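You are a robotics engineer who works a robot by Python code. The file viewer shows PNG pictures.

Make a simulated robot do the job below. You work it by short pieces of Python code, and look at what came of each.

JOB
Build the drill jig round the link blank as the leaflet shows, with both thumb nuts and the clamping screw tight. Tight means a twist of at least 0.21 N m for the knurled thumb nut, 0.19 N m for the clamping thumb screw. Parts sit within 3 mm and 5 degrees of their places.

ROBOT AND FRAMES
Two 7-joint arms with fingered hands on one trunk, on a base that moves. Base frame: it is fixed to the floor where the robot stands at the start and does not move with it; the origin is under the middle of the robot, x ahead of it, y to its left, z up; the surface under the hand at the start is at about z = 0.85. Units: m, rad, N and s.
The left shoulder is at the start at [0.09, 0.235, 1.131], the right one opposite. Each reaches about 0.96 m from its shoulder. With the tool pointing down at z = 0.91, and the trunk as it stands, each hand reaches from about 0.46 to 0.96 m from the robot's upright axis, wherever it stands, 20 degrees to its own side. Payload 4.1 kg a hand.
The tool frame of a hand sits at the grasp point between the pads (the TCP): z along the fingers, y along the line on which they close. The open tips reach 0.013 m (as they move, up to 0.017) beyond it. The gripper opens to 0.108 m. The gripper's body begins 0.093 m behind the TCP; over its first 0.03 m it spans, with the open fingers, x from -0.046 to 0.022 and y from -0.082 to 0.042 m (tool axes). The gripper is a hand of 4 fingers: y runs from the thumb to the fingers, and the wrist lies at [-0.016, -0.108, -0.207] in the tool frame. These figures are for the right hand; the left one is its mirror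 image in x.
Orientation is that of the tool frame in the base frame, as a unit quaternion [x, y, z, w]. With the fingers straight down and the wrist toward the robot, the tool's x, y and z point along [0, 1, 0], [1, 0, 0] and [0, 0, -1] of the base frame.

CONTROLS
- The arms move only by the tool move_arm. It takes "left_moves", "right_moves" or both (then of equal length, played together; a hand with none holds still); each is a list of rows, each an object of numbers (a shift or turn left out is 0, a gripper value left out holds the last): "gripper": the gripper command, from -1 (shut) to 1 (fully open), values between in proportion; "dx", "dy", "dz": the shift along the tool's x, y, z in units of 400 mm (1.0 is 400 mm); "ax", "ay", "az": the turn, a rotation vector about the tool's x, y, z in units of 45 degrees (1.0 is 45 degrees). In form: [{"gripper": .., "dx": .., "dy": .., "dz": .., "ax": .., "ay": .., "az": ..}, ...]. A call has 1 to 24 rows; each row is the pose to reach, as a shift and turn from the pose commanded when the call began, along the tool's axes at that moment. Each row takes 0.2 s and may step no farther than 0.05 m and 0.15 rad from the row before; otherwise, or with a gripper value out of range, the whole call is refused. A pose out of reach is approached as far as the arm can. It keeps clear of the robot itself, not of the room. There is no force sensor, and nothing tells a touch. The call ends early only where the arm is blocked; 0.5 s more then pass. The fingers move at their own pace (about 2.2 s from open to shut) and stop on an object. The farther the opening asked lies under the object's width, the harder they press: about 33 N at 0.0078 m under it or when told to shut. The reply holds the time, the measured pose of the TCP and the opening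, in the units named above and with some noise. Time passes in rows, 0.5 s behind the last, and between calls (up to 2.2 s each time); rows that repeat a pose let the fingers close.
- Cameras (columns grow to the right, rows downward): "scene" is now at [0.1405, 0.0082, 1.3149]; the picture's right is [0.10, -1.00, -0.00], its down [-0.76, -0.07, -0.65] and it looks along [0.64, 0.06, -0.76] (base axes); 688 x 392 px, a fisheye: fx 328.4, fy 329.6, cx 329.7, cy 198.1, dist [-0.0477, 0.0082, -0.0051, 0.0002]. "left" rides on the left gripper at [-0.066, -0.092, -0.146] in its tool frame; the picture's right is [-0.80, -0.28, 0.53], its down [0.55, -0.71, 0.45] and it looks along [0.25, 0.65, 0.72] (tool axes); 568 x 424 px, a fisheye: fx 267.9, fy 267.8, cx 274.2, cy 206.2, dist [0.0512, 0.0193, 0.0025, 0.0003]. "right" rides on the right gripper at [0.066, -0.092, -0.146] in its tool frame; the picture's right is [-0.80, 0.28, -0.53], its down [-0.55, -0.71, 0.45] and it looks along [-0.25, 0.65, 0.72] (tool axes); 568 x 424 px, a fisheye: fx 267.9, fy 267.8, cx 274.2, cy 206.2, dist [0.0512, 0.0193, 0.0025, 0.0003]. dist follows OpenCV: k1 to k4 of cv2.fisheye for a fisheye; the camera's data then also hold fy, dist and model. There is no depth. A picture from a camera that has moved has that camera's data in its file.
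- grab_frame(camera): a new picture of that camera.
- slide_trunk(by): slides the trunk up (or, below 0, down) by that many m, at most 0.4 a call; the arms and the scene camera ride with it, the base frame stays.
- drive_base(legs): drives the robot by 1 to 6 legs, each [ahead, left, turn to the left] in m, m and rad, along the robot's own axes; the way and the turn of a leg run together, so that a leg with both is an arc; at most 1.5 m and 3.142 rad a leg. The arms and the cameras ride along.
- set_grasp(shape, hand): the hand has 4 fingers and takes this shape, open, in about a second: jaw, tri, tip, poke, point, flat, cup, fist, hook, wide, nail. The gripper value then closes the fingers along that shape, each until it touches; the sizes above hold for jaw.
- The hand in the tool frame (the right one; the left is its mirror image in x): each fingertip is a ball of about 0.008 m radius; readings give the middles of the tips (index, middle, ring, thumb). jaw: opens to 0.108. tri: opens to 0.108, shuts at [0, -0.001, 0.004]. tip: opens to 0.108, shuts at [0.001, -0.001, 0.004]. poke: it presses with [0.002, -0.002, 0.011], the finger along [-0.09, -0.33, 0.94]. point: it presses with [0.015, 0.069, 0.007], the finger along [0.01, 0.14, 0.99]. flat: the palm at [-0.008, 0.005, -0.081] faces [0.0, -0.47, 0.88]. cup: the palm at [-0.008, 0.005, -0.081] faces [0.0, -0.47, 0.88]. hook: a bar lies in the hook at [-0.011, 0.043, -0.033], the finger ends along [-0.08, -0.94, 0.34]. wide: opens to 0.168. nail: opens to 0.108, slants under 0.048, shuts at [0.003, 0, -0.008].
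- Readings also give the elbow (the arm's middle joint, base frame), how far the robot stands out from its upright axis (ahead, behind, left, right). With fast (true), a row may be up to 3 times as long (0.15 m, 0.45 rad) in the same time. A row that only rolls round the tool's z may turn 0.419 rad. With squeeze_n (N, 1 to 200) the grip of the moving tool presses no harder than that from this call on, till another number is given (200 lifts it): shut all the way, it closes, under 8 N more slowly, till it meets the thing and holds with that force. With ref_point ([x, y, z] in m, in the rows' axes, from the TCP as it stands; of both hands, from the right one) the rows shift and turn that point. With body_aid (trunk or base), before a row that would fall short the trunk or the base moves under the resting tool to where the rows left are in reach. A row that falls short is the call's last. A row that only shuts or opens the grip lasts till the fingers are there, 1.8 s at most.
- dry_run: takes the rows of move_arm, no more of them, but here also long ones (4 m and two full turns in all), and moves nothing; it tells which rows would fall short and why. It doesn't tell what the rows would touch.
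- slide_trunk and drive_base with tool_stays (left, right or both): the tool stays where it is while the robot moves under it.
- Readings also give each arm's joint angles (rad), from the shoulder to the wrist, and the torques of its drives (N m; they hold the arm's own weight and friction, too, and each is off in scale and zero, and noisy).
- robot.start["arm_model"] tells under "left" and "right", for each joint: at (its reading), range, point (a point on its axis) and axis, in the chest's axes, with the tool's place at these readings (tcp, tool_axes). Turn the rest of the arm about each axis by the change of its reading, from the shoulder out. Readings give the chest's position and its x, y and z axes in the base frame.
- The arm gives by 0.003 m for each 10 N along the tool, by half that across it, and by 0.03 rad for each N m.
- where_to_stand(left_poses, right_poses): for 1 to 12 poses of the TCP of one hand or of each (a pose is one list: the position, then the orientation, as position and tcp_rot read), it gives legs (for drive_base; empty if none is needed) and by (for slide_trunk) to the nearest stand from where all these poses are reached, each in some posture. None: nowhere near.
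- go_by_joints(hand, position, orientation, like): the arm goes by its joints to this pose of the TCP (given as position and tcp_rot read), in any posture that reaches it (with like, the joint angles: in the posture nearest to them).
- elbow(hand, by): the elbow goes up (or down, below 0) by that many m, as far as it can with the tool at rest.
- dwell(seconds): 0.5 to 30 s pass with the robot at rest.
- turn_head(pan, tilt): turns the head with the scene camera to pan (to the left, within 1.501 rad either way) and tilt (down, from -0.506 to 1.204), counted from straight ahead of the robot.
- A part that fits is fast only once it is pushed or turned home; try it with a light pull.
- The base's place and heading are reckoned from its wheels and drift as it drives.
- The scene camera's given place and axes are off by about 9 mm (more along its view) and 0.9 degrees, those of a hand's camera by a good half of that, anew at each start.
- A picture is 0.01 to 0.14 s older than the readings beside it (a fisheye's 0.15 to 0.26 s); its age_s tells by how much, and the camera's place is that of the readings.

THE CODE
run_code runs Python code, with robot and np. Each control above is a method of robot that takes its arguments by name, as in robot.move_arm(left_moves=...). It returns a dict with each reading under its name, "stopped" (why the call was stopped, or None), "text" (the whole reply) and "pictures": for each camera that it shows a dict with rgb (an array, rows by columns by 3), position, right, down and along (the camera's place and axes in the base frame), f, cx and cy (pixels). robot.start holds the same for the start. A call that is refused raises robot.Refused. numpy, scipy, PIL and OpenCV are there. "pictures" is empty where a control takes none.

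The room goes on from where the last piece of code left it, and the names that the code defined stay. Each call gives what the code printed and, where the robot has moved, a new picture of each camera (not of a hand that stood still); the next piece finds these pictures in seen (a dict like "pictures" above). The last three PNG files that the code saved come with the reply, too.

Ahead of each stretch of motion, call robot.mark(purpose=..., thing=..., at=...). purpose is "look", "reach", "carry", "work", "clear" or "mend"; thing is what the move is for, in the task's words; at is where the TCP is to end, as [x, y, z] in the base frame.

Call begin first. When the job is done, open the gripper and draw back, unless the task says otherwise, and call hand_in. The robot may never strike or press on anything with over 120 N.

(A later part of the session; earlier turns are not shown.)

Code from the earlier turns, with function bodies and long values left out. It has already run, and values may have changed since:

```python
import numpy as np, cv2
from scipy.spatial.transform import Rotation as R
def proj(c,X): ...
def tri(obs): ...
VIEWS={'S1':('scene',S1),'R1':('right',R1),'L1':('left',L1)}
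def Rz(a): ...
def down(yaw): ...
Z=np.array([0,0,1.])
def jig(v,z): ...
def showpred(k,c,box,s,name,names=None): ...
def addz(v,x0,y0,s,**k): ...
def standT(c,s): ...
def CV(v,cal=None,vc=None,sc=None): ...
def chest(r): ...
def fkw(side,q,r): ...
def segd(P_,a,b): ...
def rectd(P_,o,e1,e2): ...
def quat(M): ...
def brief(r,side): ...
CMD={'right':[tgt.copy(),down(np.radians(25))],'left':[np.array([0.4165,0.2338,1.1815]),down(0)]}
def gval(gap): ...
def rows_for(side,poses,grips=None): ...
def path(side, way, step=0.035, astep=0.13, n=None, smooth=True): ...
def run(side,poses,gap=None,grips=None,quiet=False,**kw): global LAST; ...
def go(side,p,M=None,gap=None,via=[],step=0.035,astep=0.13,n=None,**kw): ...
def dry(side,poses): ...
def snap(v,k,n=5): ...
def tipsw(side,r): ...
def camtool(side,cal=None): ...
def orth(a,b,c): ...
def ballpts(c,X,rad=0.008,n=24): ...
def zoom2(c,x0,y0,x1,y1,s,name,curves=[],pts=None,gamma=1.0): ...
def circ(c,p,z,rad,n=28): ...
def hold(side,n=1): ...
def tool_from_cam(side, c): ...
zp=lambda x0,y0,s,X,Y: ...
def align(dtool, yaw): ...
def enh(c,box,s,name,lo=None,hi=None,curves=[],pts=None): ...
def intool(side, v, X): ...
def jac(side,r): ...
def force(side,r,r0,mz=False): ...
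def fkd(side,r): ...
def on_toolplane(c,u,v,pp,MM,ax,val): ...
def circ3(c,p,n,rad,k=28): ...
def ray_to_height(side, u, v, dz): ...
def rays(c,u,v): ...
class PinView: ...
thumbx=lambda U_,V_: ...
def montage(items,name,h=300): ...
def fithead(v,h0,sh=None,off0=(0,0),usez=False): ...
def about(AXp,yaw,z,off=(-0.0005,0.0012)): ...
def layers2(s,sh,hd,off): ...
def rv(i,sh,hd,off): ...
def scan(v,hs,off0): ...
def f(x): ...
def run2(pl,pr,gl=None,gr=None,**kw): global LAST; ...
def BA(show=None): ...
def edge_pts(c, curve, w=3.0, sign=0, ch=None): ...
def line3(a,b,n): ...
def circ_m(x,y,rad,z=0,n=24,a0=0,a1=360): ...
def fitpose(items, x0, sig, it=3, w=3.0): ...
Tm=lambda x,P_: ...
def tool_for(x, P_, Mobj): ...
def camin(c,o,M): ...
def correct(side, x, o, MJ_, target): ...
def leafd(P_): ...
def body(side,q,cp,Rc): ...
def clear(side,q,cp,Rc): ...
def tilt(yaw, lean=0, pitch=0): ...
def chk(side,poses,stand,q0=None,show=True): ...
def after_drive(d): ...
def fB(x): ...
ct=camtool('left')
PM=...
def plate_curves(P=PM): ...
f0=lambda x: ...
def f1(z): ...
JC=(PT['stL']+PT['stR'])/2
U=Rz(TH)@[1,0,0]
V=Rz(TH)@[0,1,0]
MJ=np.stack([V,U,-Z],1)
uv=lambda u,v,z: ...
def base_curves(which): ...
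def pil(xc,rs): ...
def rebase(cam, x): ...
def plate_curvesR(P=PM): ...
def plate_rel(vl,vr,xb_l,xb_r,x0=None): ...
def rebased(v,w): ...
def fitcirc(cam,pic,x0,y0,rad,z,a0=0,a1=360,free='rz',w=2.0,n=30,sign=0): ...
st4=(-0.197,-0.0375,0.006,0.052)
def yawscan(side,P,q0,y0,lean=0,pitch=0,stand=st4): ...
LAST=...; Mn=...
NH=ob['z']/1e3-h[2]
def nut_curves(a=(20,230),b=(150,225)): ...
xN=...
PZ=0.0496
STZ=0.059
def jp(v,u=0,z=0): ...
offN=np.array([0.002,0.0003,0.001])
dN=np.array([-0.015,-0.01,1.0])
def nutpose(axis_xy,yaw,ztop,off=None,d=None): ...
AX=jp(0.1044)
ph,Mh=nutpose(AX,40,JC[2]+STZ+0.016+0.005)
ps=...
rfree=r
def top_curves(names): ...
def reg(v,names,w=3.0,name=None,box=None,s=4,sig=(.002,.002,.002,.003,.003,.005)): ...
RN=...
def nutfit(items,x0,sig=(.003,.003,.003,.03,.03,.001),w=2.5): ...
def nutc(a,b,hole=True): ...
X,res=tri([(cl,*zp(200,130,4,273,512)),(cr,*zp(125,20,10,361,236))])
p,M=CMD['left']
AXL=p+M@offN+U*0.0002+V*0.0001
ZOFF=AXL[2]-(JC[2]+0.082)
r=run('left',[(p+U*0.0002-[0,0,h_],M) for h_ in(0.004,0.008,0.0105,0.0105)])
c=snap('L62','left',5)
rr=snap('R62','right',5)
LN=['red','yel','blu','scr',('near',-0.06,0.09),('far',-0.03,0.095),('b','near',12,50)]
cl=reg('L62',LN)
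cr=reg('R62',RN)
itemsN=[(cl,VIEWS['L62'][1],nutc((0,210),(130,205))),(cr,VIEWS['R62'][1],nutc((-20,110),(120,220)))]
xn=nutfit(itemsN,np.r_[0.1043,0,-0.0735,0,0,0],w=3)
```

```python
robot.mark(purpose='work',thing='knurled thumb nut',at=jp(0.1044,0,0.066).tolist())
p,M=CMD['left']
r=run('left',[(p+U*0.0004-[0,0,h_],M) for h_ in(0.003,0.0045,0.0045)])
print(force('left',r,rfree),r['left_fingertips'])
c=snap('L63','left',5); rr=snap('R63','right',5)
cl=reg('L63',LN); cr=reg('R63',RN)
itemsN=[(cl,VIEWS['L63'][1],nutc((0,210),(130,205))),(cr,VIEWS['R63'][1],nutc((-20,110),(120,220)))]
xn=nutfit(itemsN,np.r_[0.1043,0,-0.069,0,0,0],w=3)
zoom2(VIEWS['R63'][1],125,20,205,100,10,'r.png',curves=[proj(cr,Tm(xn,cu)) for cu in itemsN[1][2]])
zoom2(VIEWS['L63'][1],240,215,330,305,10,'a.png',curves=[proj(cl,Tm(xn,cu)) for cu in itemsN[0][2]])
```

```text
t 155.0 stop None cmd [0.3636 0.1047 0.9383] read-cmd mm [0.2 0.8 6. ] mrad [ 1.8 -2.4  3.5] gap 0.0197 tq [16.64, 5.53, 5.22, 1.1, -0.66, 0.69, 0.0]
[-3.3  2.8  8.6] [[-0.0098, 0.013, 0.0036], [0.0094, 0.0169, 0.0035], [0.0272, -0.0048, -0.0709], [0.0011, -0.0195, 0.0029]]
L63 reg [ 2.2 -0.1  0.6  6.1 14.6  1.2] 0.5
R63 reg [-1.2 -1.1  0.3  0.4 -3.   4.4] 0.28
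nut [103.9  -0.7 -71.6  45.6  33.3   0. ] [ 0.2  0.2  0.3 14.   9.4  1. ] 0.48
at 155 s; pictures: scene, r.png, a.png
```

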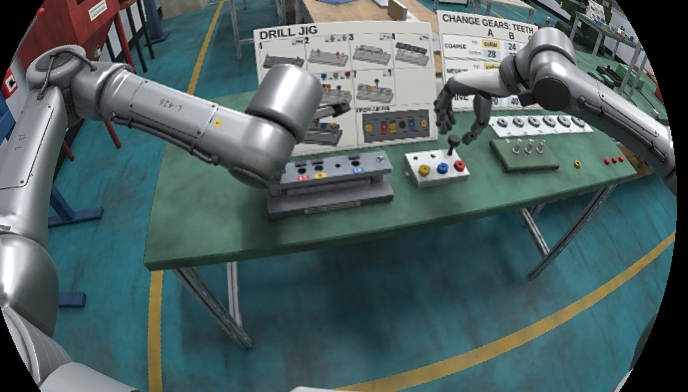

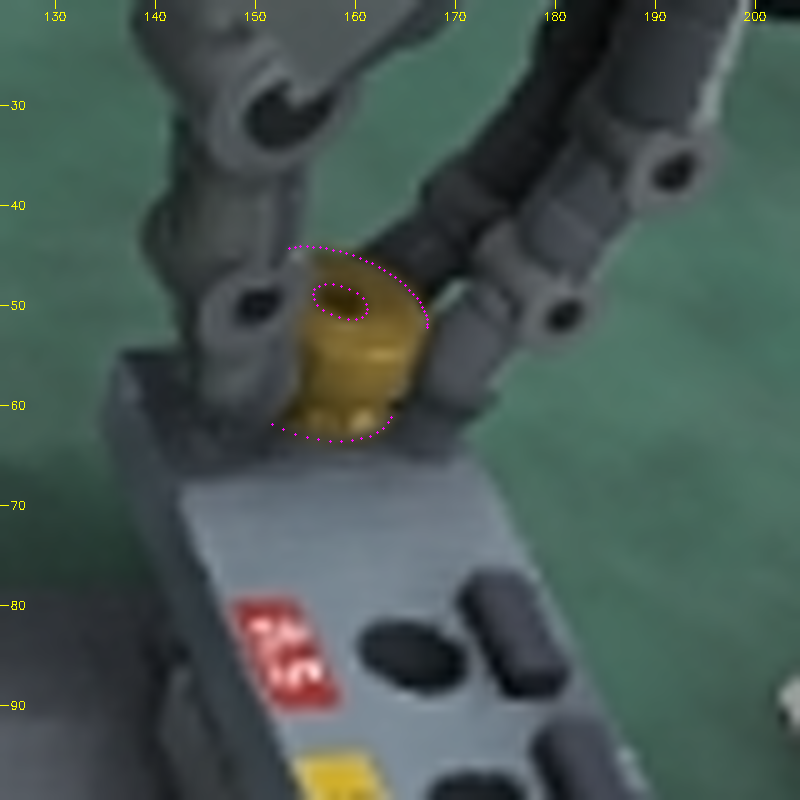

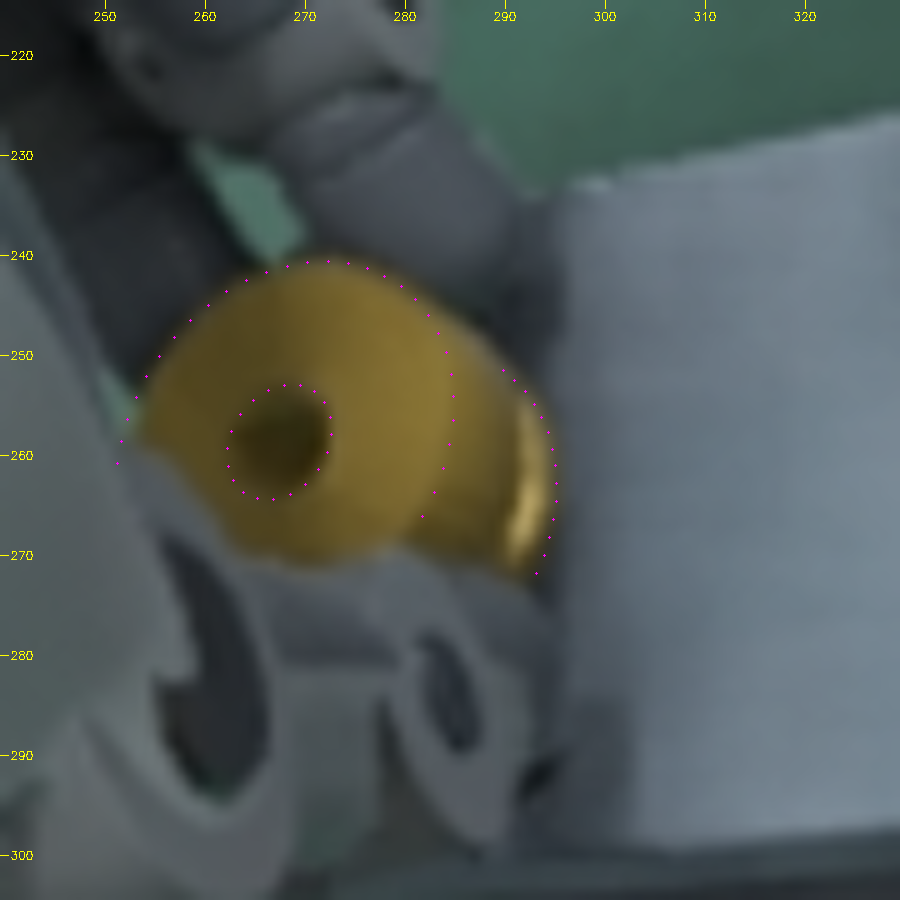

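```python
def rows_unwrap(side,poses,grips=None):
    rows=rows_for(side,poses,grips); prev=np.zeros(3)
    for rw in rows:
        a=np.array([rw['ax'],rw['ay'],rw['az']])*np.pi/4; n=np.linalg.norm(a)
        if n>1e-6:
            a=min([a/n*(n+k*2*np.pi) for k in(-1,0,1)],key=lambda b:np.linalg.norm(b-prev))
        prev=a; rw['ax'],rw['ay'],rw['az']=[float(t) for t in a/(np.pi/4)]
    return rows
ps=[nutpose(AXL,40-k*15,AXL[2]-0.013) for k in range(1,21)]
d=robot.dry_run(left_moves=rows_unwrap('left',ps)); print(d['text'])
q=chk('left',ps[1::2],st4)
print(LAST['text'][-600:])
```

```text
every row is in reach
left fingertips at the last pose, as now bent (base frame): [[0.371, 0.121, 0.939], [0.351, 0.12, 0.94], [0.339, 0.096, 1.014], [0.366, 0.085, 0.939]]
[0.362 0.104 0.94 ] err 0.0000 [(0.089, 'fingers'), (0.161, 'palm')] [ 1.46  1.02 -1.63  2.38  0.76 -1.48  1.97]
[0.361 0.105 0.94 ] err 0.0000 [(0.097, 'fingers'), (0.156, 'palm')] [ 1.38  1.16 -1.6   2.37  0.69 -1.07  1.44]
[0.36  0.105 0.94 ] err 0.0000 [(0.114, 'fingers'), (0.15, 'palm')] [ 1.43  1.24 -1.63  2.29  0.98 -0.66  0.76]
[0.36  0.106 0.94 ] err 0.0000 [(0.128, 'fingers'), (0.144, 'palm')] [ 1.54  1.2  -1.62  2.13  1.82 -0.59 -0.33]
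[0.36  0.107 0.94 ] err 0.0000 [(0.106, 'fingers'), (0.137, 'wrist')] [ 1.37  1.08 -1.31  1.89  2.16 -1.05 -1.02]
[0.361 0.108 0.94 ] err 0.0000 [(0.088, 'fingers'), (0.097, 'wrist')] [ 1.34  0.93 -1.19  1.7   2.22 -1.46 -1.45]
[0.362 0.108 0.94 ] err 0.0000 [(0.083, 'fingers'), (0.092, 'wrist')] [ 1.42  0.8  -1.27  1.59  2.22 -1.73 -1.86]
[0.363 0.108 0.94 ] err 0.0000 [(0.091, 'cam'), (0.091, 'fingers')] [ 1.56  0.72 -1.46  1.6   2.17 -1.84 -2.3 ]
[0.364 0.108 0.94 ] err 0.0000 [(0.105, 'cam'), (0.108, 'fingers')] [ 1.67  0.67 -1.62  1.72  2.03 -1.84 -2.7 ]
[0.364 0.106 0.94 ] err 0.0241 [(0.125, 'fingers'), (0.142, 'cam')] [ 1.68  0.69 -1.65  1.92  1.76 -1.86 -2.95]
.0208, 0.0043], [-0.0271, 0.0216, 0.0004], [-0.001, -0.021, 0.0047]]
right_joint angles: [1.267, 1.274, -1.101, 2.126, 1.504, -0.944, 0.276]
right_joint torques: [17.27, 7.35, 9.69, -0.21, -1.16, 1.03, 0.07]
right_elbow: [0.1289, -0.5767, 1.217]
left joints allow a turn about the tool's z of: [1.745, -0.698]
trunk travel left (down, up): [-0.676, 0.264]
robot x, y, heading: [-0.1976, -0.0374, 0.005]
stands out: [0.675, 0.289, 0.487, 0.609]
chest position: [-0.1946, -0.0399, 1.1661]
chest axes: [[1.0, 0.0071, -0.003], [-0.0071, 1.0, 0.0005], [0.003, -0.0004, 1.0]]
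head pan, tilt: [0.096, 0.864]
at 155 s; pictures: scene
```

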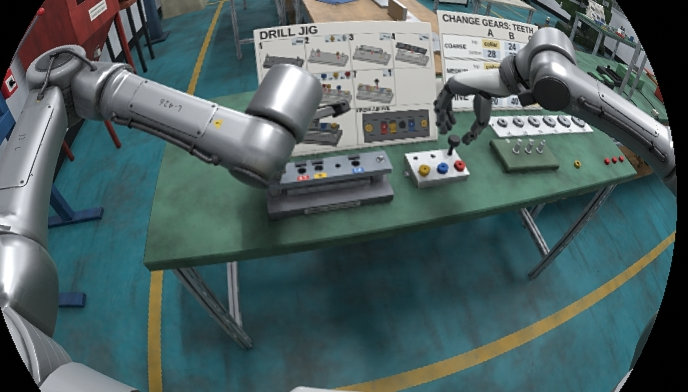

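```python
def runu(side,poses,grips=None,**kw):
    global rows_for
    rows=rows_unwrap(side,poses,grips); keep=rows_for
    rows_for=lambda *a,**k:rows
    try: return run(side,poses,grips=grips,**kw)
    finally: rows_for=keep
def yawof(M): return np.degrees(np.arctan2(M[1,1],M[0,1]))
def ease(a,b,step):
    n=int(np.ceil(abs(b-a)/step))+1; w=np.ones(n); w[0]=0.5; w[-1]=0.5
    return a+(b-a)*np.cumsum(w)/w.sum()
p,M=CMD['left']; AXL=p+M@offN; z0=AXL[2]+0.002; print(AXL)
ys=ease(40,-50,12)
ps=[nutpose(AXL,y,z0-0.0005*(40-y)/90) for y in ys]
try: r=runu('left',ps)
except robot.Refused as e:
    print('refused',e); r=runu('left',ps,fast=True)
print(r['left_fingertips'],r['left_joint angles'])
c=snap('L64','left',5); rr=snap('R64','right',5)
cr=reg('R64',RN,name='r.png',box=(105,20,265,230),s=4)
zoom2(c,200,180,380,340,5,'a.png',curves=[proj(ct,Tm(xN,cu)) for cu in nut_curves()])
```

```text
[0.3625 0.1065 0.9373]
t 157.3 stop None cmd [0.3608 0.1054 0.9398] read-cmd mm [-2.2 -2.6  3.5] mrad [-2.1  0.8 -0.3] gap 0.0202 tq [16.6, 7.66, 5.92, -1.15, -0.76, -0.25, -0.31]
[[-0.0098, 0.013, 0.0036], [0.0094, 0.0169, 0.0035], [0.0272, -0.0048, -0.0709], [0.001, -0.0213, 0.0029]] [1.543, 1.25, -1.77, 2.3, 0.935, -0.59, 0.831]
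R64 reg [-1.1 -1.2  0.1  0.2 -2.6  3.8] 0.25
at 157 s; pictures: scene, left, r.png, a.png
```

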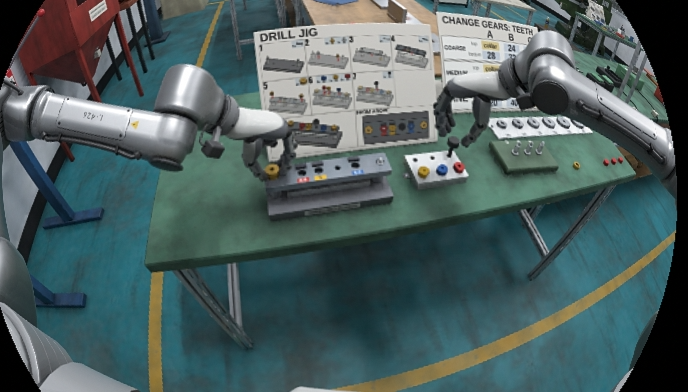

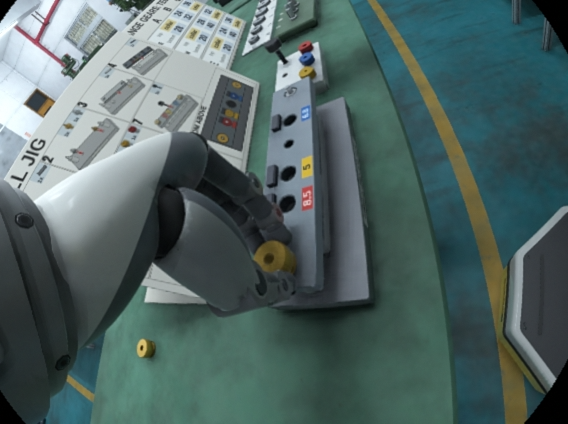

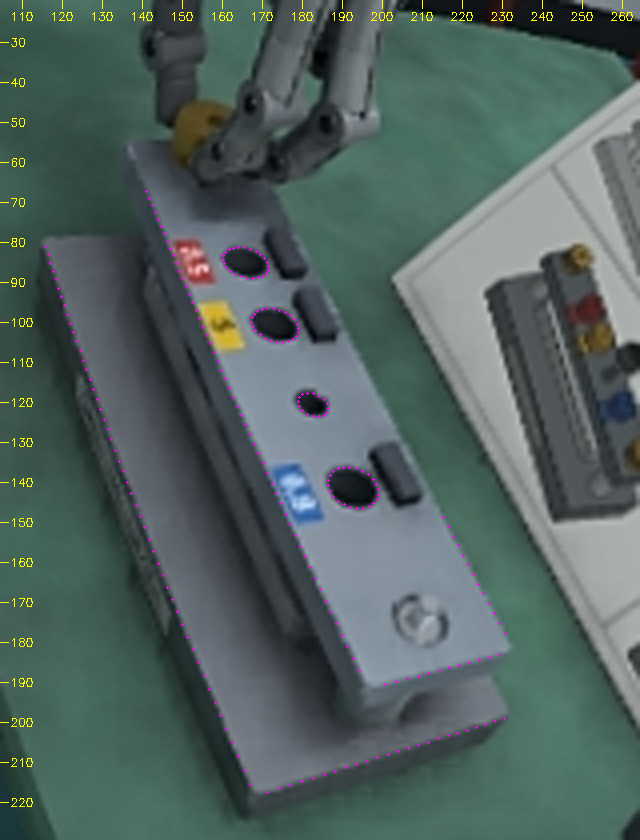

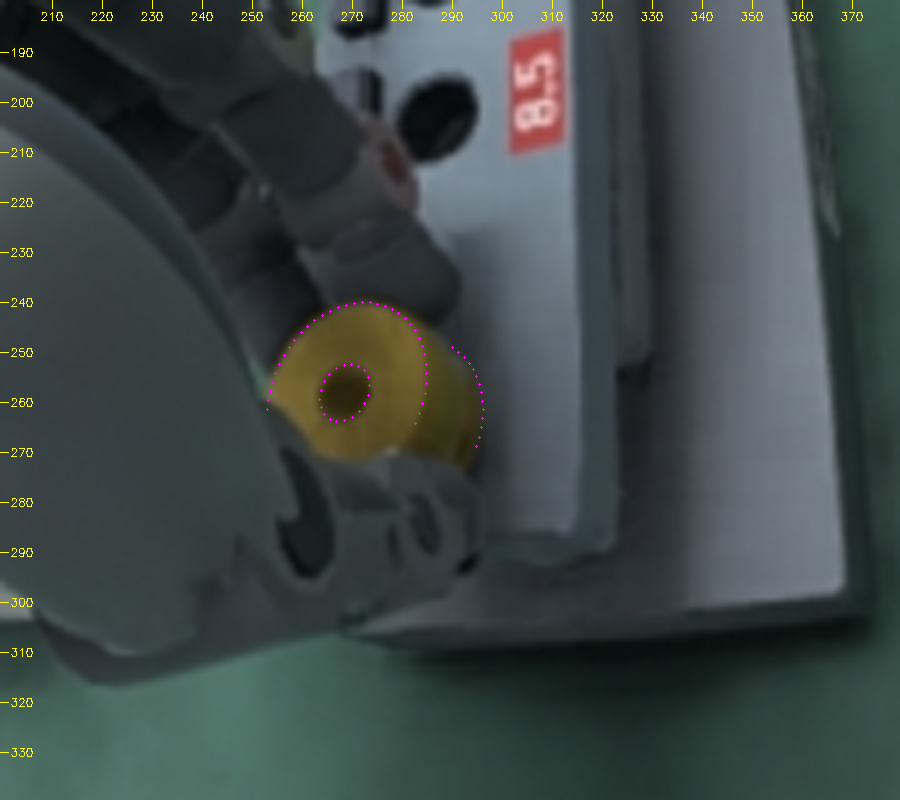

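```python
ys=ease(-50,-170,13)
ps=[nutpose(AXL,y,z0-0.0005*(40-y)/90) for y in ys]
r=runu('left',ps)
print(r['left_fingertips'],r['left_joint angles'])
c=snap('L65','left',5); rr=snap('R65','right',5); s=snap('S65','scene',5)
cr=reg('R65',RN,name='r.png',box=(105,20,265,230),s=4)
zoom2(c,200,180,380,340,5,'a.png',curves=[proj(ct,Tm(xN,cu)) for cu in nut_curves()])
zoom2(s,245,140,345,215,9,'s.png')
```

```text
t 160.0 stop None cmd [0.3625 0.1085 0.9391] read-cmd mm [-1.3  1.1  3.7] mrad [-3.9 -0.5  2.5] gap 0.0208 tq [22.88, 6.6, 6.8, -0.3, -0.69, 0.86, -0.29]
[[-0.0089, 0.0151, 0.004], [0.0086, 0.0174, 0.0035], [0.0272, -0.0048, -0.0709], [0.0013, -0.0186, 0.0024]] [1.525, 0.829, -1.414, 1.609, 2.299, -1.646, -1.923]
R65 reg [-0.7 -1.8  0.8  0.6 -2.8  4. ] 0.28
at 160 s; pictures: scene, left, r.png, a.png, s.png
```

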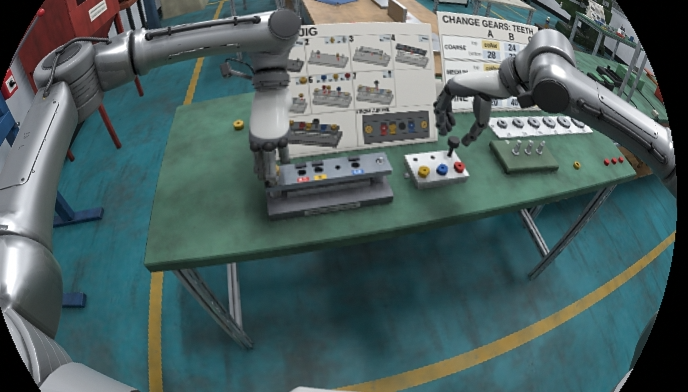

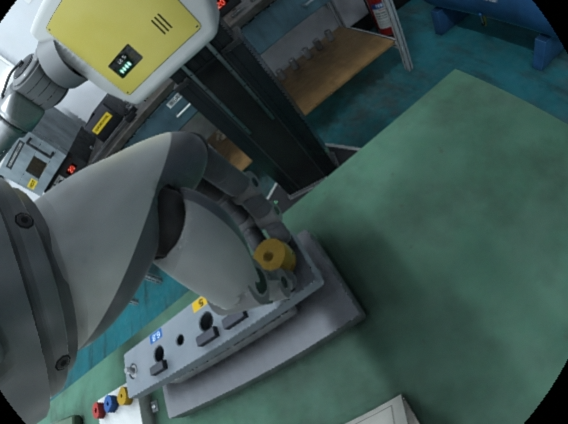

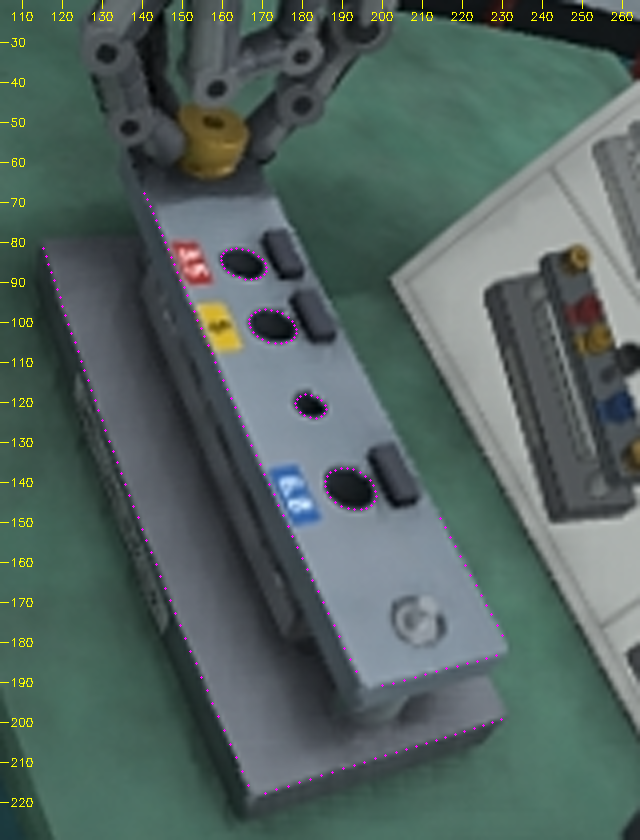

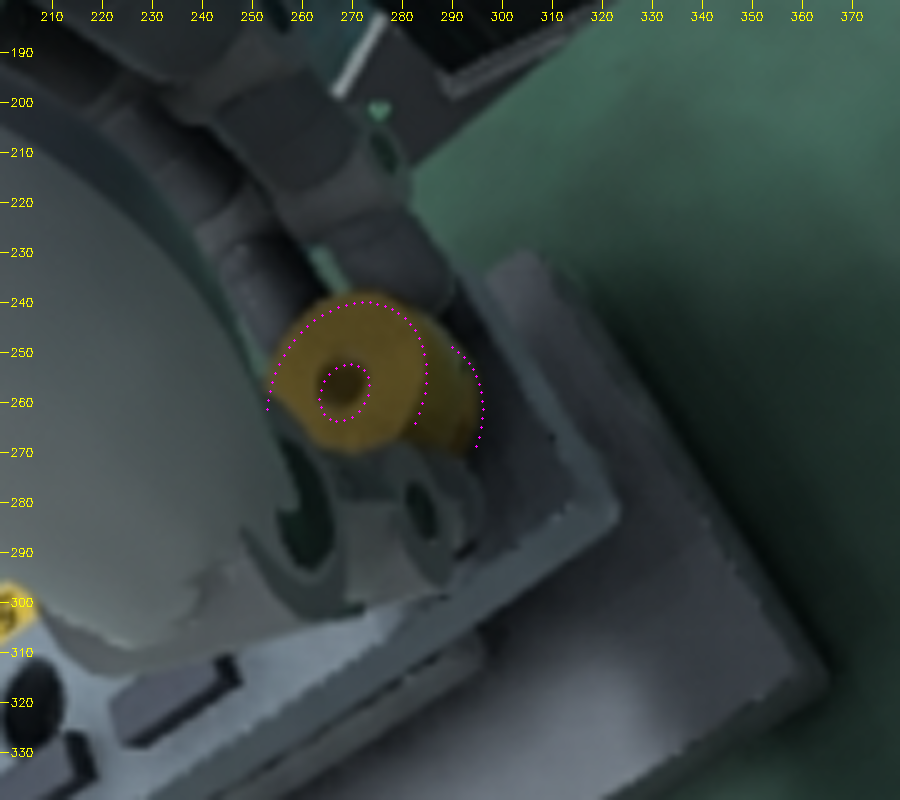

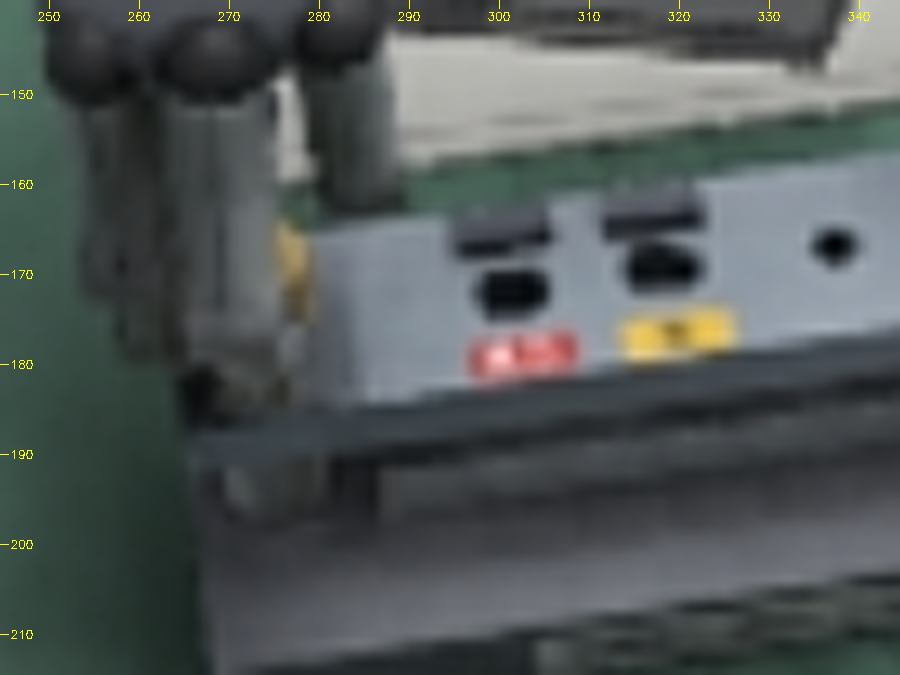

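```python
def nutz(v,cr,vx,z0=-0.071,curves=None,name=None,box=(135,30,185,80),s=14):
    cu=curves or nutc((-20,110),(120,220))
    xx,sd,rms=fitpose([(cr,VIEWS[v][1],cu)],np.array([vx,0,z0,0,0,0.]),np.array([.0001,.0005,.01,.0005,.0005,.0005]),w=2.0,it=4)
    if name: zoom2(VIEWS[v][1],*box,s,name,curves=[proj(cr,Tm(xx,c_)) for c_ in cu])
    return np.round(xx[:3]*1000,2),round(rms,2)
for v,nm in(('R62',None),('R63','a.png'),('R65','b.png')):
    cr=reg(v,RN); print(v,nutz(v,cr,0.1044,name=nm),nutz(v,cr,0.1044,curves=[circ_m(0,0,0.00417,0,20)]),nutz(v,cr,0.1044,curves=[circ_m(0,0,0.0134,NH,14,130,220)]))
```

```text
R62 reg [-0.7 -2.5 -1.3  1.9 -2.6  2.7] 0.26
R62 (array([104.42,  -0.71, -71.45]), np.float64(0.34)) (array([104.41,  -0.32, -71.41]), np.float64(0.24)) (array([104.4 ,  -0.13, -72.2 ]), np.float64(0.07))
R63 reg [-1.2 -1.1  0.3  0.4 -3.   4.4] 0.28
R63 (array([104.42,  -0.81, -71.56]), np.float64(0.34)) (array([104.41,  -0.28, -71.25]), np.float64(0.17)) (array([104.41,  -3.88, -65.48]), np.float64(0.92))
R65 reg [-0.7 -1.8  0.8  0.6 -2.8  4. ] 0.28
R65 (array([104.42,  -0.76, -70.64]), np.float64(0.35)) (array([104.41,  -0.38, -70.75]), np.float64(0.15)) (array([104.41,  -1.23, -71.05]), np.float64(0.28))
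at 160 s; pictures: a.png, b.png
```

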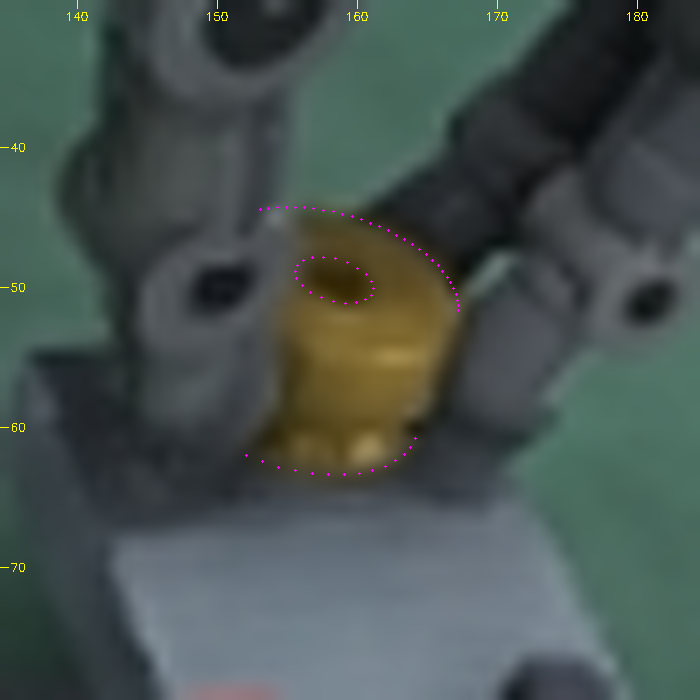

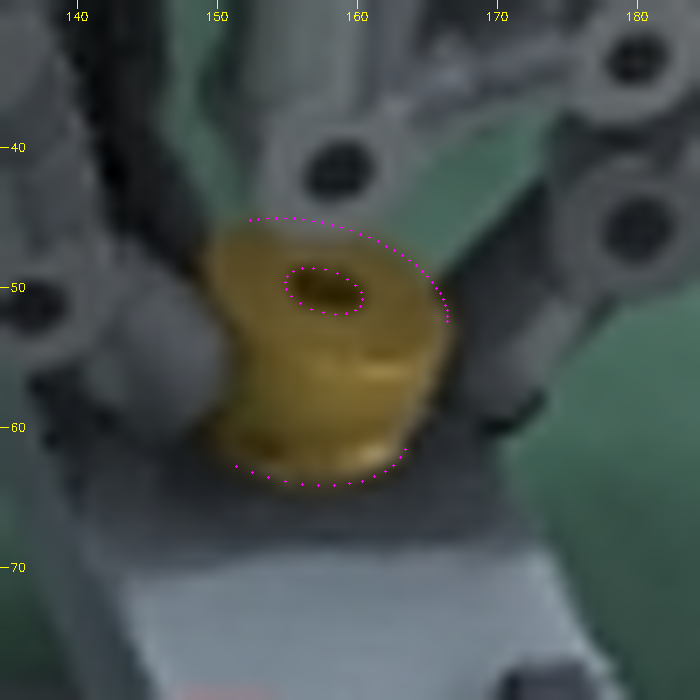

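```python
dV=np.array([0,0,1.0]); PITCH=0.00125
def kpose(axis,yaw,z,off): 
    M=down(np.radians(yaw)); return (np.r_[axis[:2],z]-M@off,M)
def back(side,axis,y0,y1,z,off,gap,step=23):
    p,M=CMD[side]; ys=ease(y0,y1,step); ps=[kpose(axis,y,z,off) for y in ys]
    if R.from_matrix(M.T@down(np.radians(y0))).magnitude()>1e-4: ps=[kpose(axis,y0+(ys[0]-y0)*0.4,z,off)]+ps
    return runu(side,[(p.copy(),M.copy())]+ps,grips=[gval(gap)]*(len(ps)+1))
def stroke(side,axis,y0,y1,z,off,sq,step=19,pitch=PITCH):
    ys=ease(y0,y1,step); ps=hold(side,2)+[kpose(axis,y,z-pitch*(y0-y)/360,off) for y in ys]
    return runu(side,ps,grips=[-1]*len(ps),squeeze_n=sq)
offL=np.array([0.0018,0.0001,0.001]); hN=0.0707
zc=lambda h_:JC[2]+h_-0.002
r=back('left',AXL,-170,60,zc(hN)+0.001,offL,0.038); print(r['left_fingertips'],r['left_joint angles'])
c=snap('L66','left',4); rr=snap('R66','right',4)
cr=reg('R66',RN); print(nutz('R66',cr,0.1044,name='b.png'))
xx,sd,rms=fitpose([(ct,c,nut_curves())],np.array([0.002,0,0.002,0,0,0]),np.array([.003,.003,.0005,.005,.005,.001]),w=3,it=4); print('in tool',np.round(xx*1000,1),rms)
zoom2(c,220,195,340,315,7,'a.png',curves=[proj(ct,Tm(xx,cu)) for cu in nut_curves()])
```

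```text
t 164.4 stop None cmd [0.364  0.1055 0.943 ] read-cmd mm [-1.   0.5  3.2] mrad [0. 0. 6.] gap 0.0395 tq [20.58, 6.16, 6.17, 0.74, -0.66, -0.75, -0.1]
[[-0.0099, 0.0253, 0.0038], [0.0104, 0.0274, 0.0036], [0.0266, -0.0075, -0.0598], [0.0017, -0.0267, 0.0026]] [1.658, 0.813, -1.667, 2.224, 1.321, -1.791, 2.784]
R66 reg [-1.6 -1.4 -0.6  0.8 -3.5  3.7] 0.28
(array([104.41,  -0.04, -70.45]), np.float64(0.66))
in tool [ 3.2  1.3  2.3 -1.8 29.4  0. ] 0.670918135862684
at 164 s; pictures: scene, left, b.png, a.png
```

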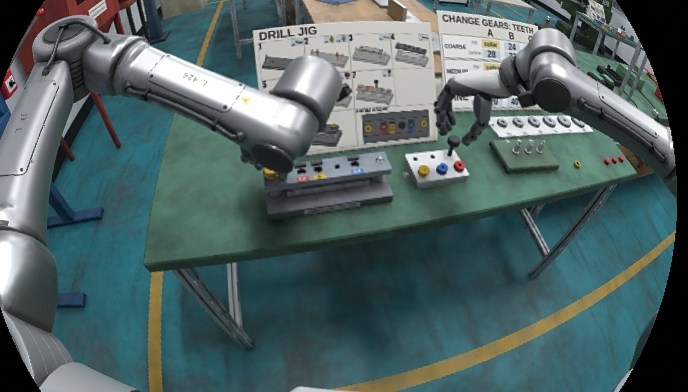

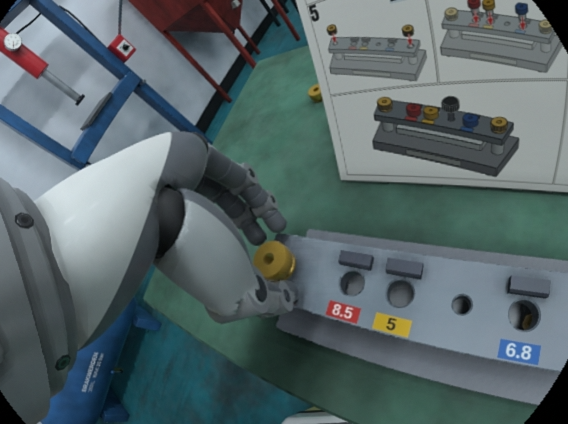

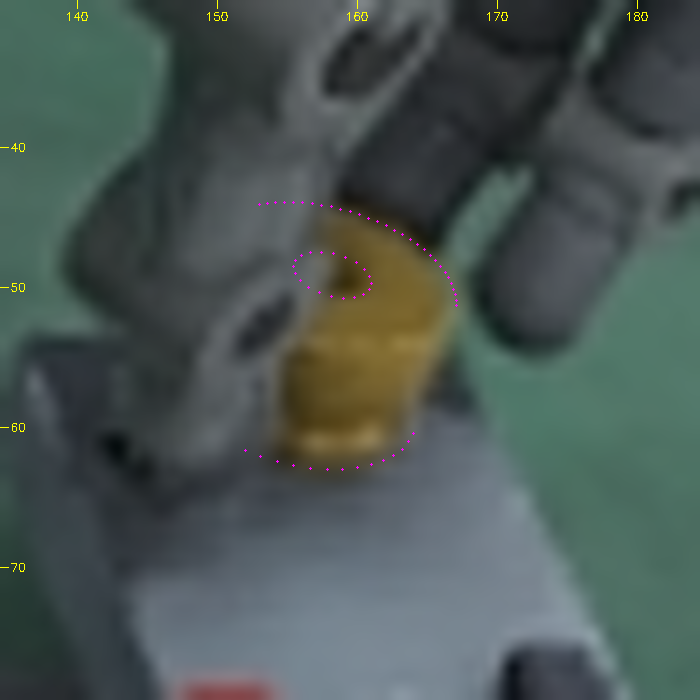

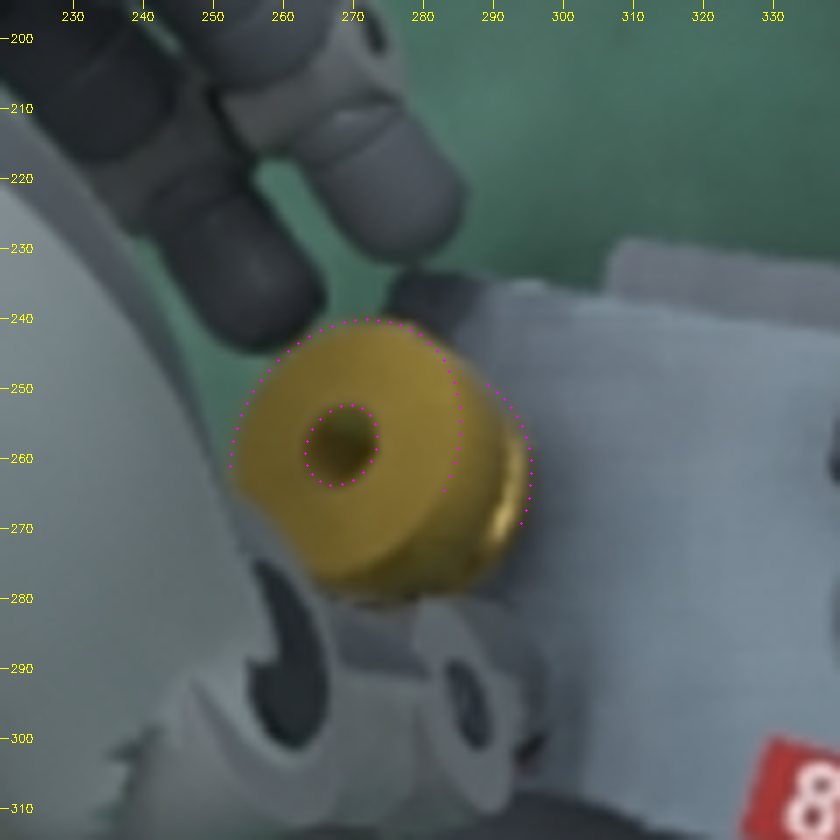

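```python
r=stroke('left',AXL,60,-215,zc(hN)+0.001,offL,15); print(r['left_fingertips'],r['left_joint angles'])
c=snap('L67','left',4); rr=snap('R67','right',4)
cr=reg('R67',RN); print(nutz('R67',cr,0.1044,z0=-0.0698,name='b.png'))
xx,sd,rms=fitpose([(ct,c,nut_curves())],np.array([0.003,0.001,0.002,0,0,0]),np.array([.003,.003,.0005,.005,.005,.001]),w=3,it=4); print('in tool',np.round(xx*1000,1),rms)
zoom2(c,220,195,340,315,7,'a.png',curves=[proj(ct,Tm(xx,cu)) for cu in nut_curves()])
```

```text
t 169.4 stop None cmd [0.3636 0.1079 0.942 ] read-cmd mm [0.4 1.9 1.7] mrad [-1.8  3.5 -1.3] gap 0.0192 tq [23.51, 5.2, 7.32, 1.15, 0.75, 0.17, -0.18]
[[-0.0117, 0.0139, 0.0035], [0.0084, 0.02, 0.0036], [0.0256, -0.0039, -0.0712], [-0.0003, -0.0174, 0.0034]] [1.646, 0.71, -1.55, 1.682, 2.119, -1.845, -2.489]
R67 reg [ 0.3 -1.9 -1.8  0.7 -1.5  0.7] 0.27
(array([104.41,  -0.64, -69.57]), np.float64(0.28))
in tool [ 3.2  3.7  3.  -0.3 50.3  0. ] 0.8163196407279764
at 169 s; pictures: scene, left, b.png, a.png
```

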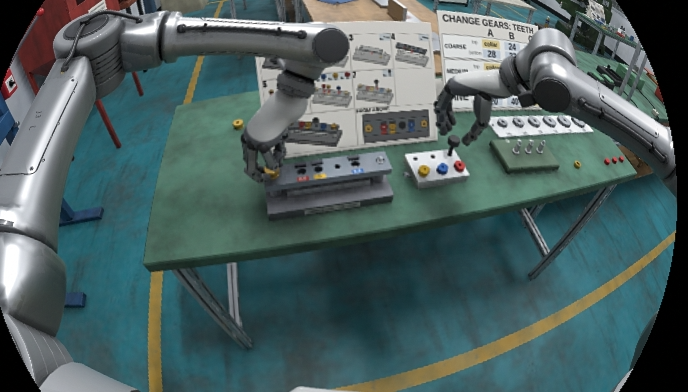

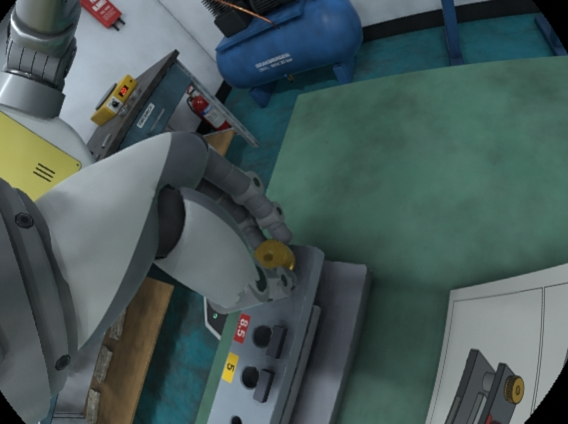

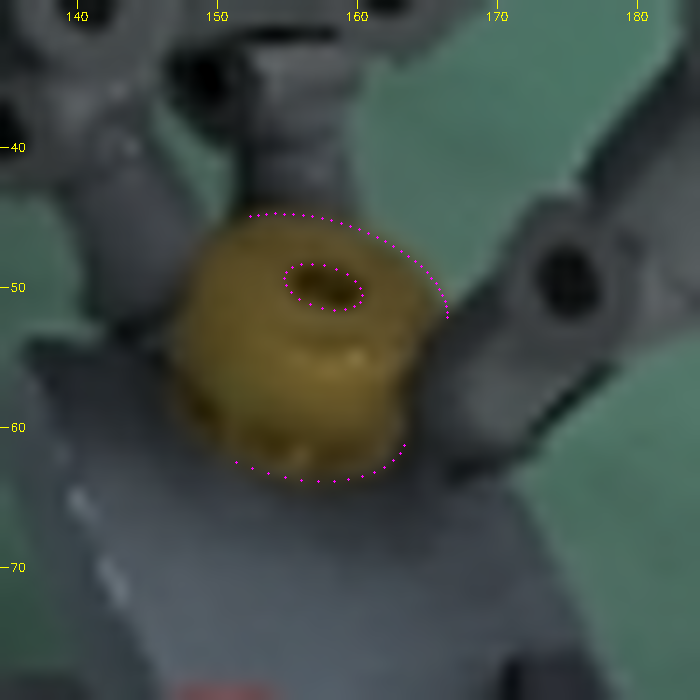

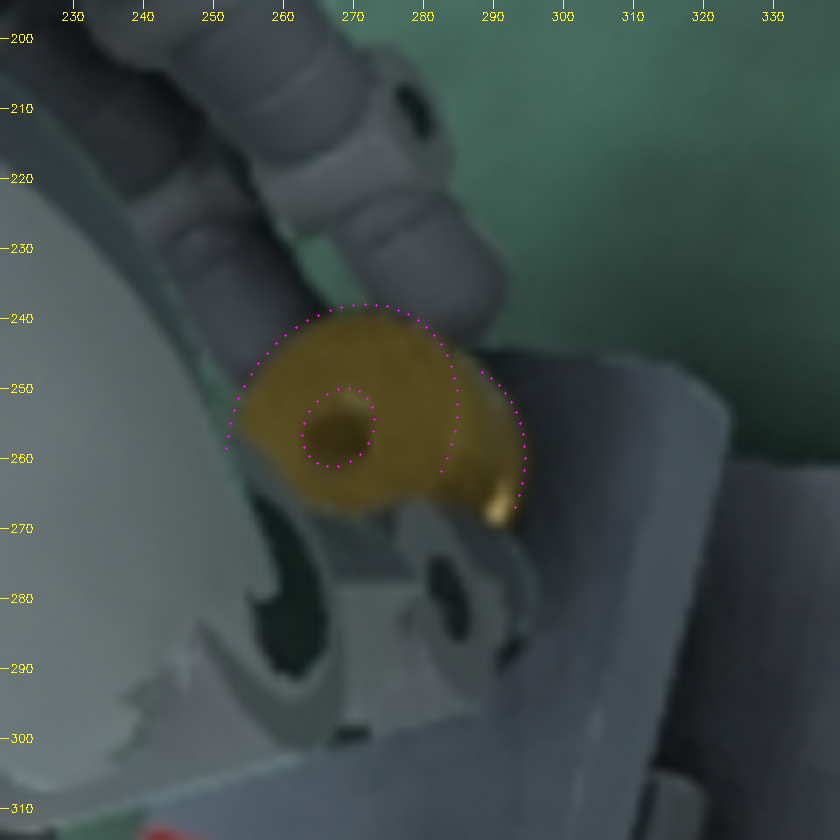

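```python
offL=np.array([0.0032,0.0003,0.001]); AXL=AXL+0.0014*np.array([np.cos(np.radians(140)),np.sin(np.radians(140)),0])
hN=0.0696; PITCH=0.00135; k=68
for i in range(3):
    r=back('left',AXL,-215,60,zc(hN)+0.001,offL,0.038)
    if r['stopped']: break
    r=stroke('left',AXL,60,-215,zc(hN)+0.001,offL,15,pitch=PITCH); print(r['left_fingertips'])
    rr=snap('R%d'%k,'right',4); cr=reg('R%d'%k,RN); z_,e=nutz('R%d'%k,cr,0.1044,z0=-hN+0.001,name='b.png'); print(z_,e); k+=1
    drop=hN+z_[2]/1000; hN=-z_[2]/1000
    if r['stopped'] or drop<0.0006 or hN<0.0666: break
c=snap('L%d'%(k-1),'left',4)
zoom2(c,220,195,340,315,7,'a.png',curves=[proj(ct,Tm(xN,cu)) for cu in nut_curves()])
```

```text
Traceback (most recent call last):
  File "code136", line 5, in <module>
    r=back('left',AXL,-215,60,zc(hN)+0.001,offL,0.038)
  File "code134", line 8, in back
    return runu(side,[(p.copy(),M.copy())]+ps,grips=[gval(gap)]*(len(ps)+1))
  File "code131", line 6, in runu
    try: return run(side,poses,grips=grips,**kw)
                ~~~^^^^^^^^^^^^^^^^^^^^^^^^^^^^^
  File "code16", line 32, in run
    r=robot.move_arm(**{side+'_moves':rows_for(side,poses,grips)},**kw); LAST=r
Refused: row 2 steps farther than a row can; nothing moved
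at 169 s; pictures: scene
```

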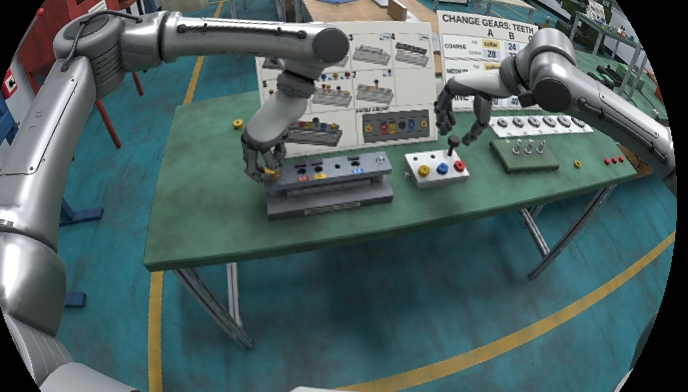

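```python
def back(side,axis,y0,y1,z,off,gap,step=23):
    p,M=CMD[side]; ys=np.r_[y0+8,ease(y0+8,y1,step)[0:]] ; 
    n=int(np.ceil((y1-y0-8-8)/step)); ys=np.r_[np.linspace(y0+8,y1-8,n+1),y1]
    ps=[kpose(axis,y,z,off) for y in ys]
    return runu(side,[(p.copy(),M.copy())]+ps,grips=[gval(gap)]*(len(ps)+1))
for i in range(3):
    r=back('left',AXL,-215,60,zc(hN)+0.001,offL,0.038)
    if r['stopped']: break
    r=stroke('left',AXL,60,-215,zc(hN)+0.001,offL,15,pitch=PITCH); print(r['left_fingertips'])
    rr=snap('R%d'%k,'right',4); cr=reg('R%d'%k,RN); z_,e=nutz('R%d'%k,cr,0.1044,z0=-hN+0.001,name='b.png'); print(z_,e); k+=1
    drop=hN+z_[2]/1000; hN=-z_[2]/1000
    if r['stopped'] or drop<0.0006 or hN<0.0666: break
c=snap('L%d'%(k-1),'left',4)
zoom2(c,220,195,340,315,7,'a.png',curves=[proj(ct,Tm(xN,cu)) for cu in nut_curves()])
```

```text
t 174.5 stop None cmd [0.3641 0.1055 0.9419] read-cmd mm [0.3 0.1 2.7] mrad [-2.4 -1.4 -0.3] gap 0.0401 tq [20.31, 6.07, 6.17, 0.91, -0.71, -0.69, -0.1]
t 179.3 stop None cmd [0.3635 0.1098 0.9409] read-cmd mm [0.3 0.4 2.8] mrad [-4.5  4.4 -4. ] gap 0.02 tq [23.1, 6.32, 7.06, 0.63, 0.03, 0.5, -0.23]
[[-0.0107, 0.0107, 0.0042], [0.0103, 0.0175, 0.0037], [0.0274, -0.0053, -0.0712], [0.0004, -0.0188, 0.002]]
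R68 reg [-0.2 -2.4 -1.4  0.4 -1.3  0.7] 0.3
[104.42  -0.8  -68.81] 0.4
t 184.4 stop None cmd [0.3641 0.1055 0.9411] read-cmd mm [-0.8 -0.6  1.7] mrad [-0.5 -1.9 -2.2] gap 0.039 tq [19.36, 6.61, 6.65, 1.41, -0.63, -0.58, -0.12]
t 189.4 stop None cmd [0.3635 0.1098 0.9401] read-cmd mm [-0.9 -0.3  2.6] mrad [1.7 5.4 0.5] gap 0.02 tq [23.77, 6.37, 7.16, 0.13, 0.31, -0.31, -0.12]
[[-0.0089, 0.0132, 0.0041], [0.0094, 0.0187, 0.0039], [0.028, -0.0033, -0.0716], [0.0, -0.0183, 0.0034]]
R69 reg [-0.2 -2.4 -1.9  0.6 -1.4  1.6] 0.28
[104.42  -0.77 -67.93] 0.45
t 194.5 stop None cmd [0.3641 0.1055 0.9402] read-cmd mm [-0.9 -0.4  3.4] mrad [-2.4 -1.4  1.6] gap 0.0383 tq [20.54, 6.18, 6.54, 0.91, -0.8, -0.66, -0.17]
t 199.4 stop None cmd [0.3635 0.1098 0.9392] read-cmd mm [-0.2 -0.1  2.3] mrad [-0.9  1.8  2.2] gap 0.0198 tq [22.69, 6.08, 6.49, 1.15, 0.72, -0.31, -0.2]
[[-0.0094, 0.0129, 0.0043], [0.0104, 0.018, 0.004], [0.0275, -0.0035, -0.0709], [0.0013, -0.0182, 0.0027]]
R70 reg [-0.5 -1.2 -1.   2.  -0.9  3.7] 0.27
[104.42  -0.71 -67.01] 0.43
at 199 s; pictures: scene, b.png, a.png
```

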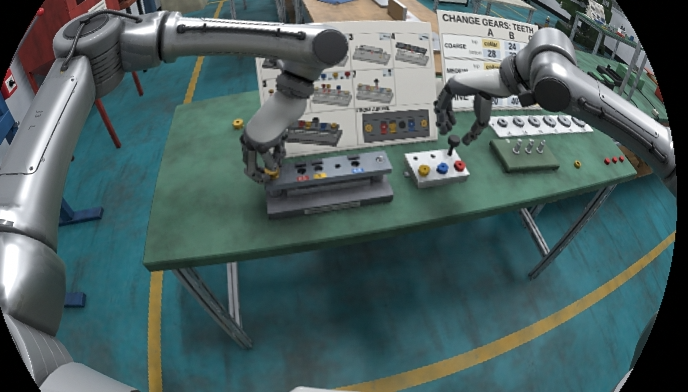

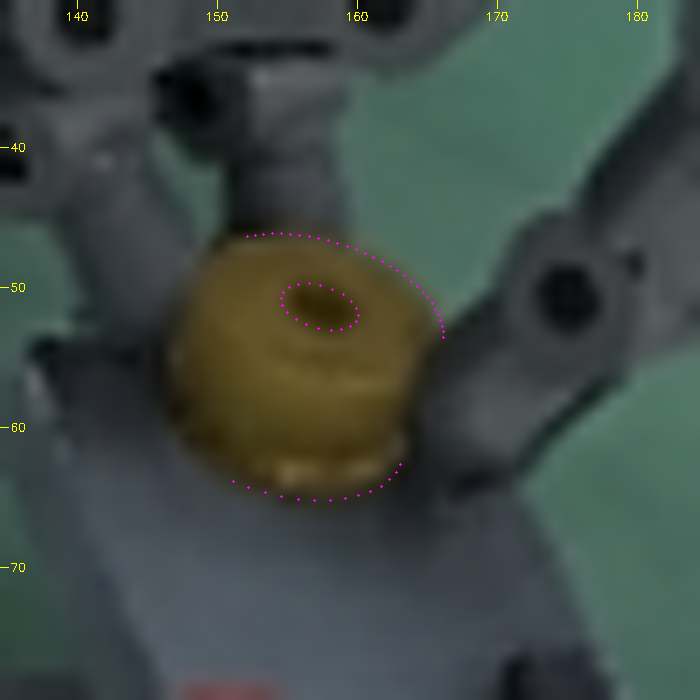

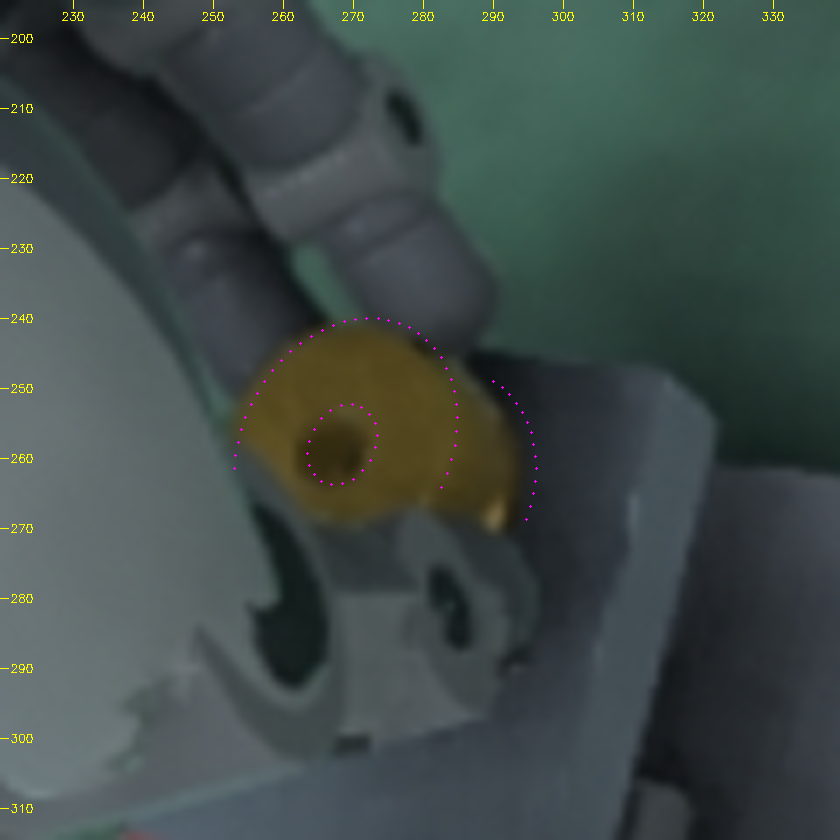

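```python
PITCH=0.00125
def reads(n=8):
    out=[]
    for i in range(n):
        out.append(robot.dry_run(left_moves=[dict(dx=0.0)]))
    return out
r=back('left',AXL,-215,60,zc(hN)+0.001,offL,0.038); rfree60=r
r=stroke('left',AXL,60,-215,zc(hN)+0.001,offL,15,pitch=PITCH); print(r['left_fingertips'])
rr=snap('R%d'%k,'right',5); cr=reg('R%d'%k,RN); z_,e=nutz('R%d'%k,cr,0.1044,z0=-hN+0.001,name='b.png'); print(z_,e); k+=1
hN=-z_[2]/1000
print(rr['reads'][0].keys())
d=robot.dry_run(left_moves=[dict(dx=0.0)]); print(d.keys())
```

```text
t 204.5 stop None cmd [0.3641 0.1055 0.9393] read-cmd mm [-1.1  0.2  3.8] mrad [ 0.4 -6.3  1.6] gap 0.0387 tq [20.34, 6.29, 6.15, 1.18, -0.68, -0.78, -0.11]
t 209.6 stop None cmd [0.3635 0.1098 0.9384] read-cmd mm [1.6 2.1 3. ] mrad [1.8 0.9 4.9] gap 0.02 tq [22.22, 5.77, 7.37, 0.43, 0.02, 0.03, -0.44]
[[-0.011, 0.0127, 0.0044], [0.0105, 0.0184, 0.0034], [0.0273, -0.0046, -0.071], [0.0, -0.018, 0.0017]]
R71 reg [-0.4 -1.6 -0.6  0.6 -1.3  3.5] 0.28
[104.42  -0.76 -66.26] 0.46
dict_keys(['stopped', 'taken'])
dict_keys(['stopped', 'text', 'every row is in reach', 'left fingertips at the last pose, as now bent (base frame)', 'pictures'])
at 210 s; pictures: scene, b.png
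```

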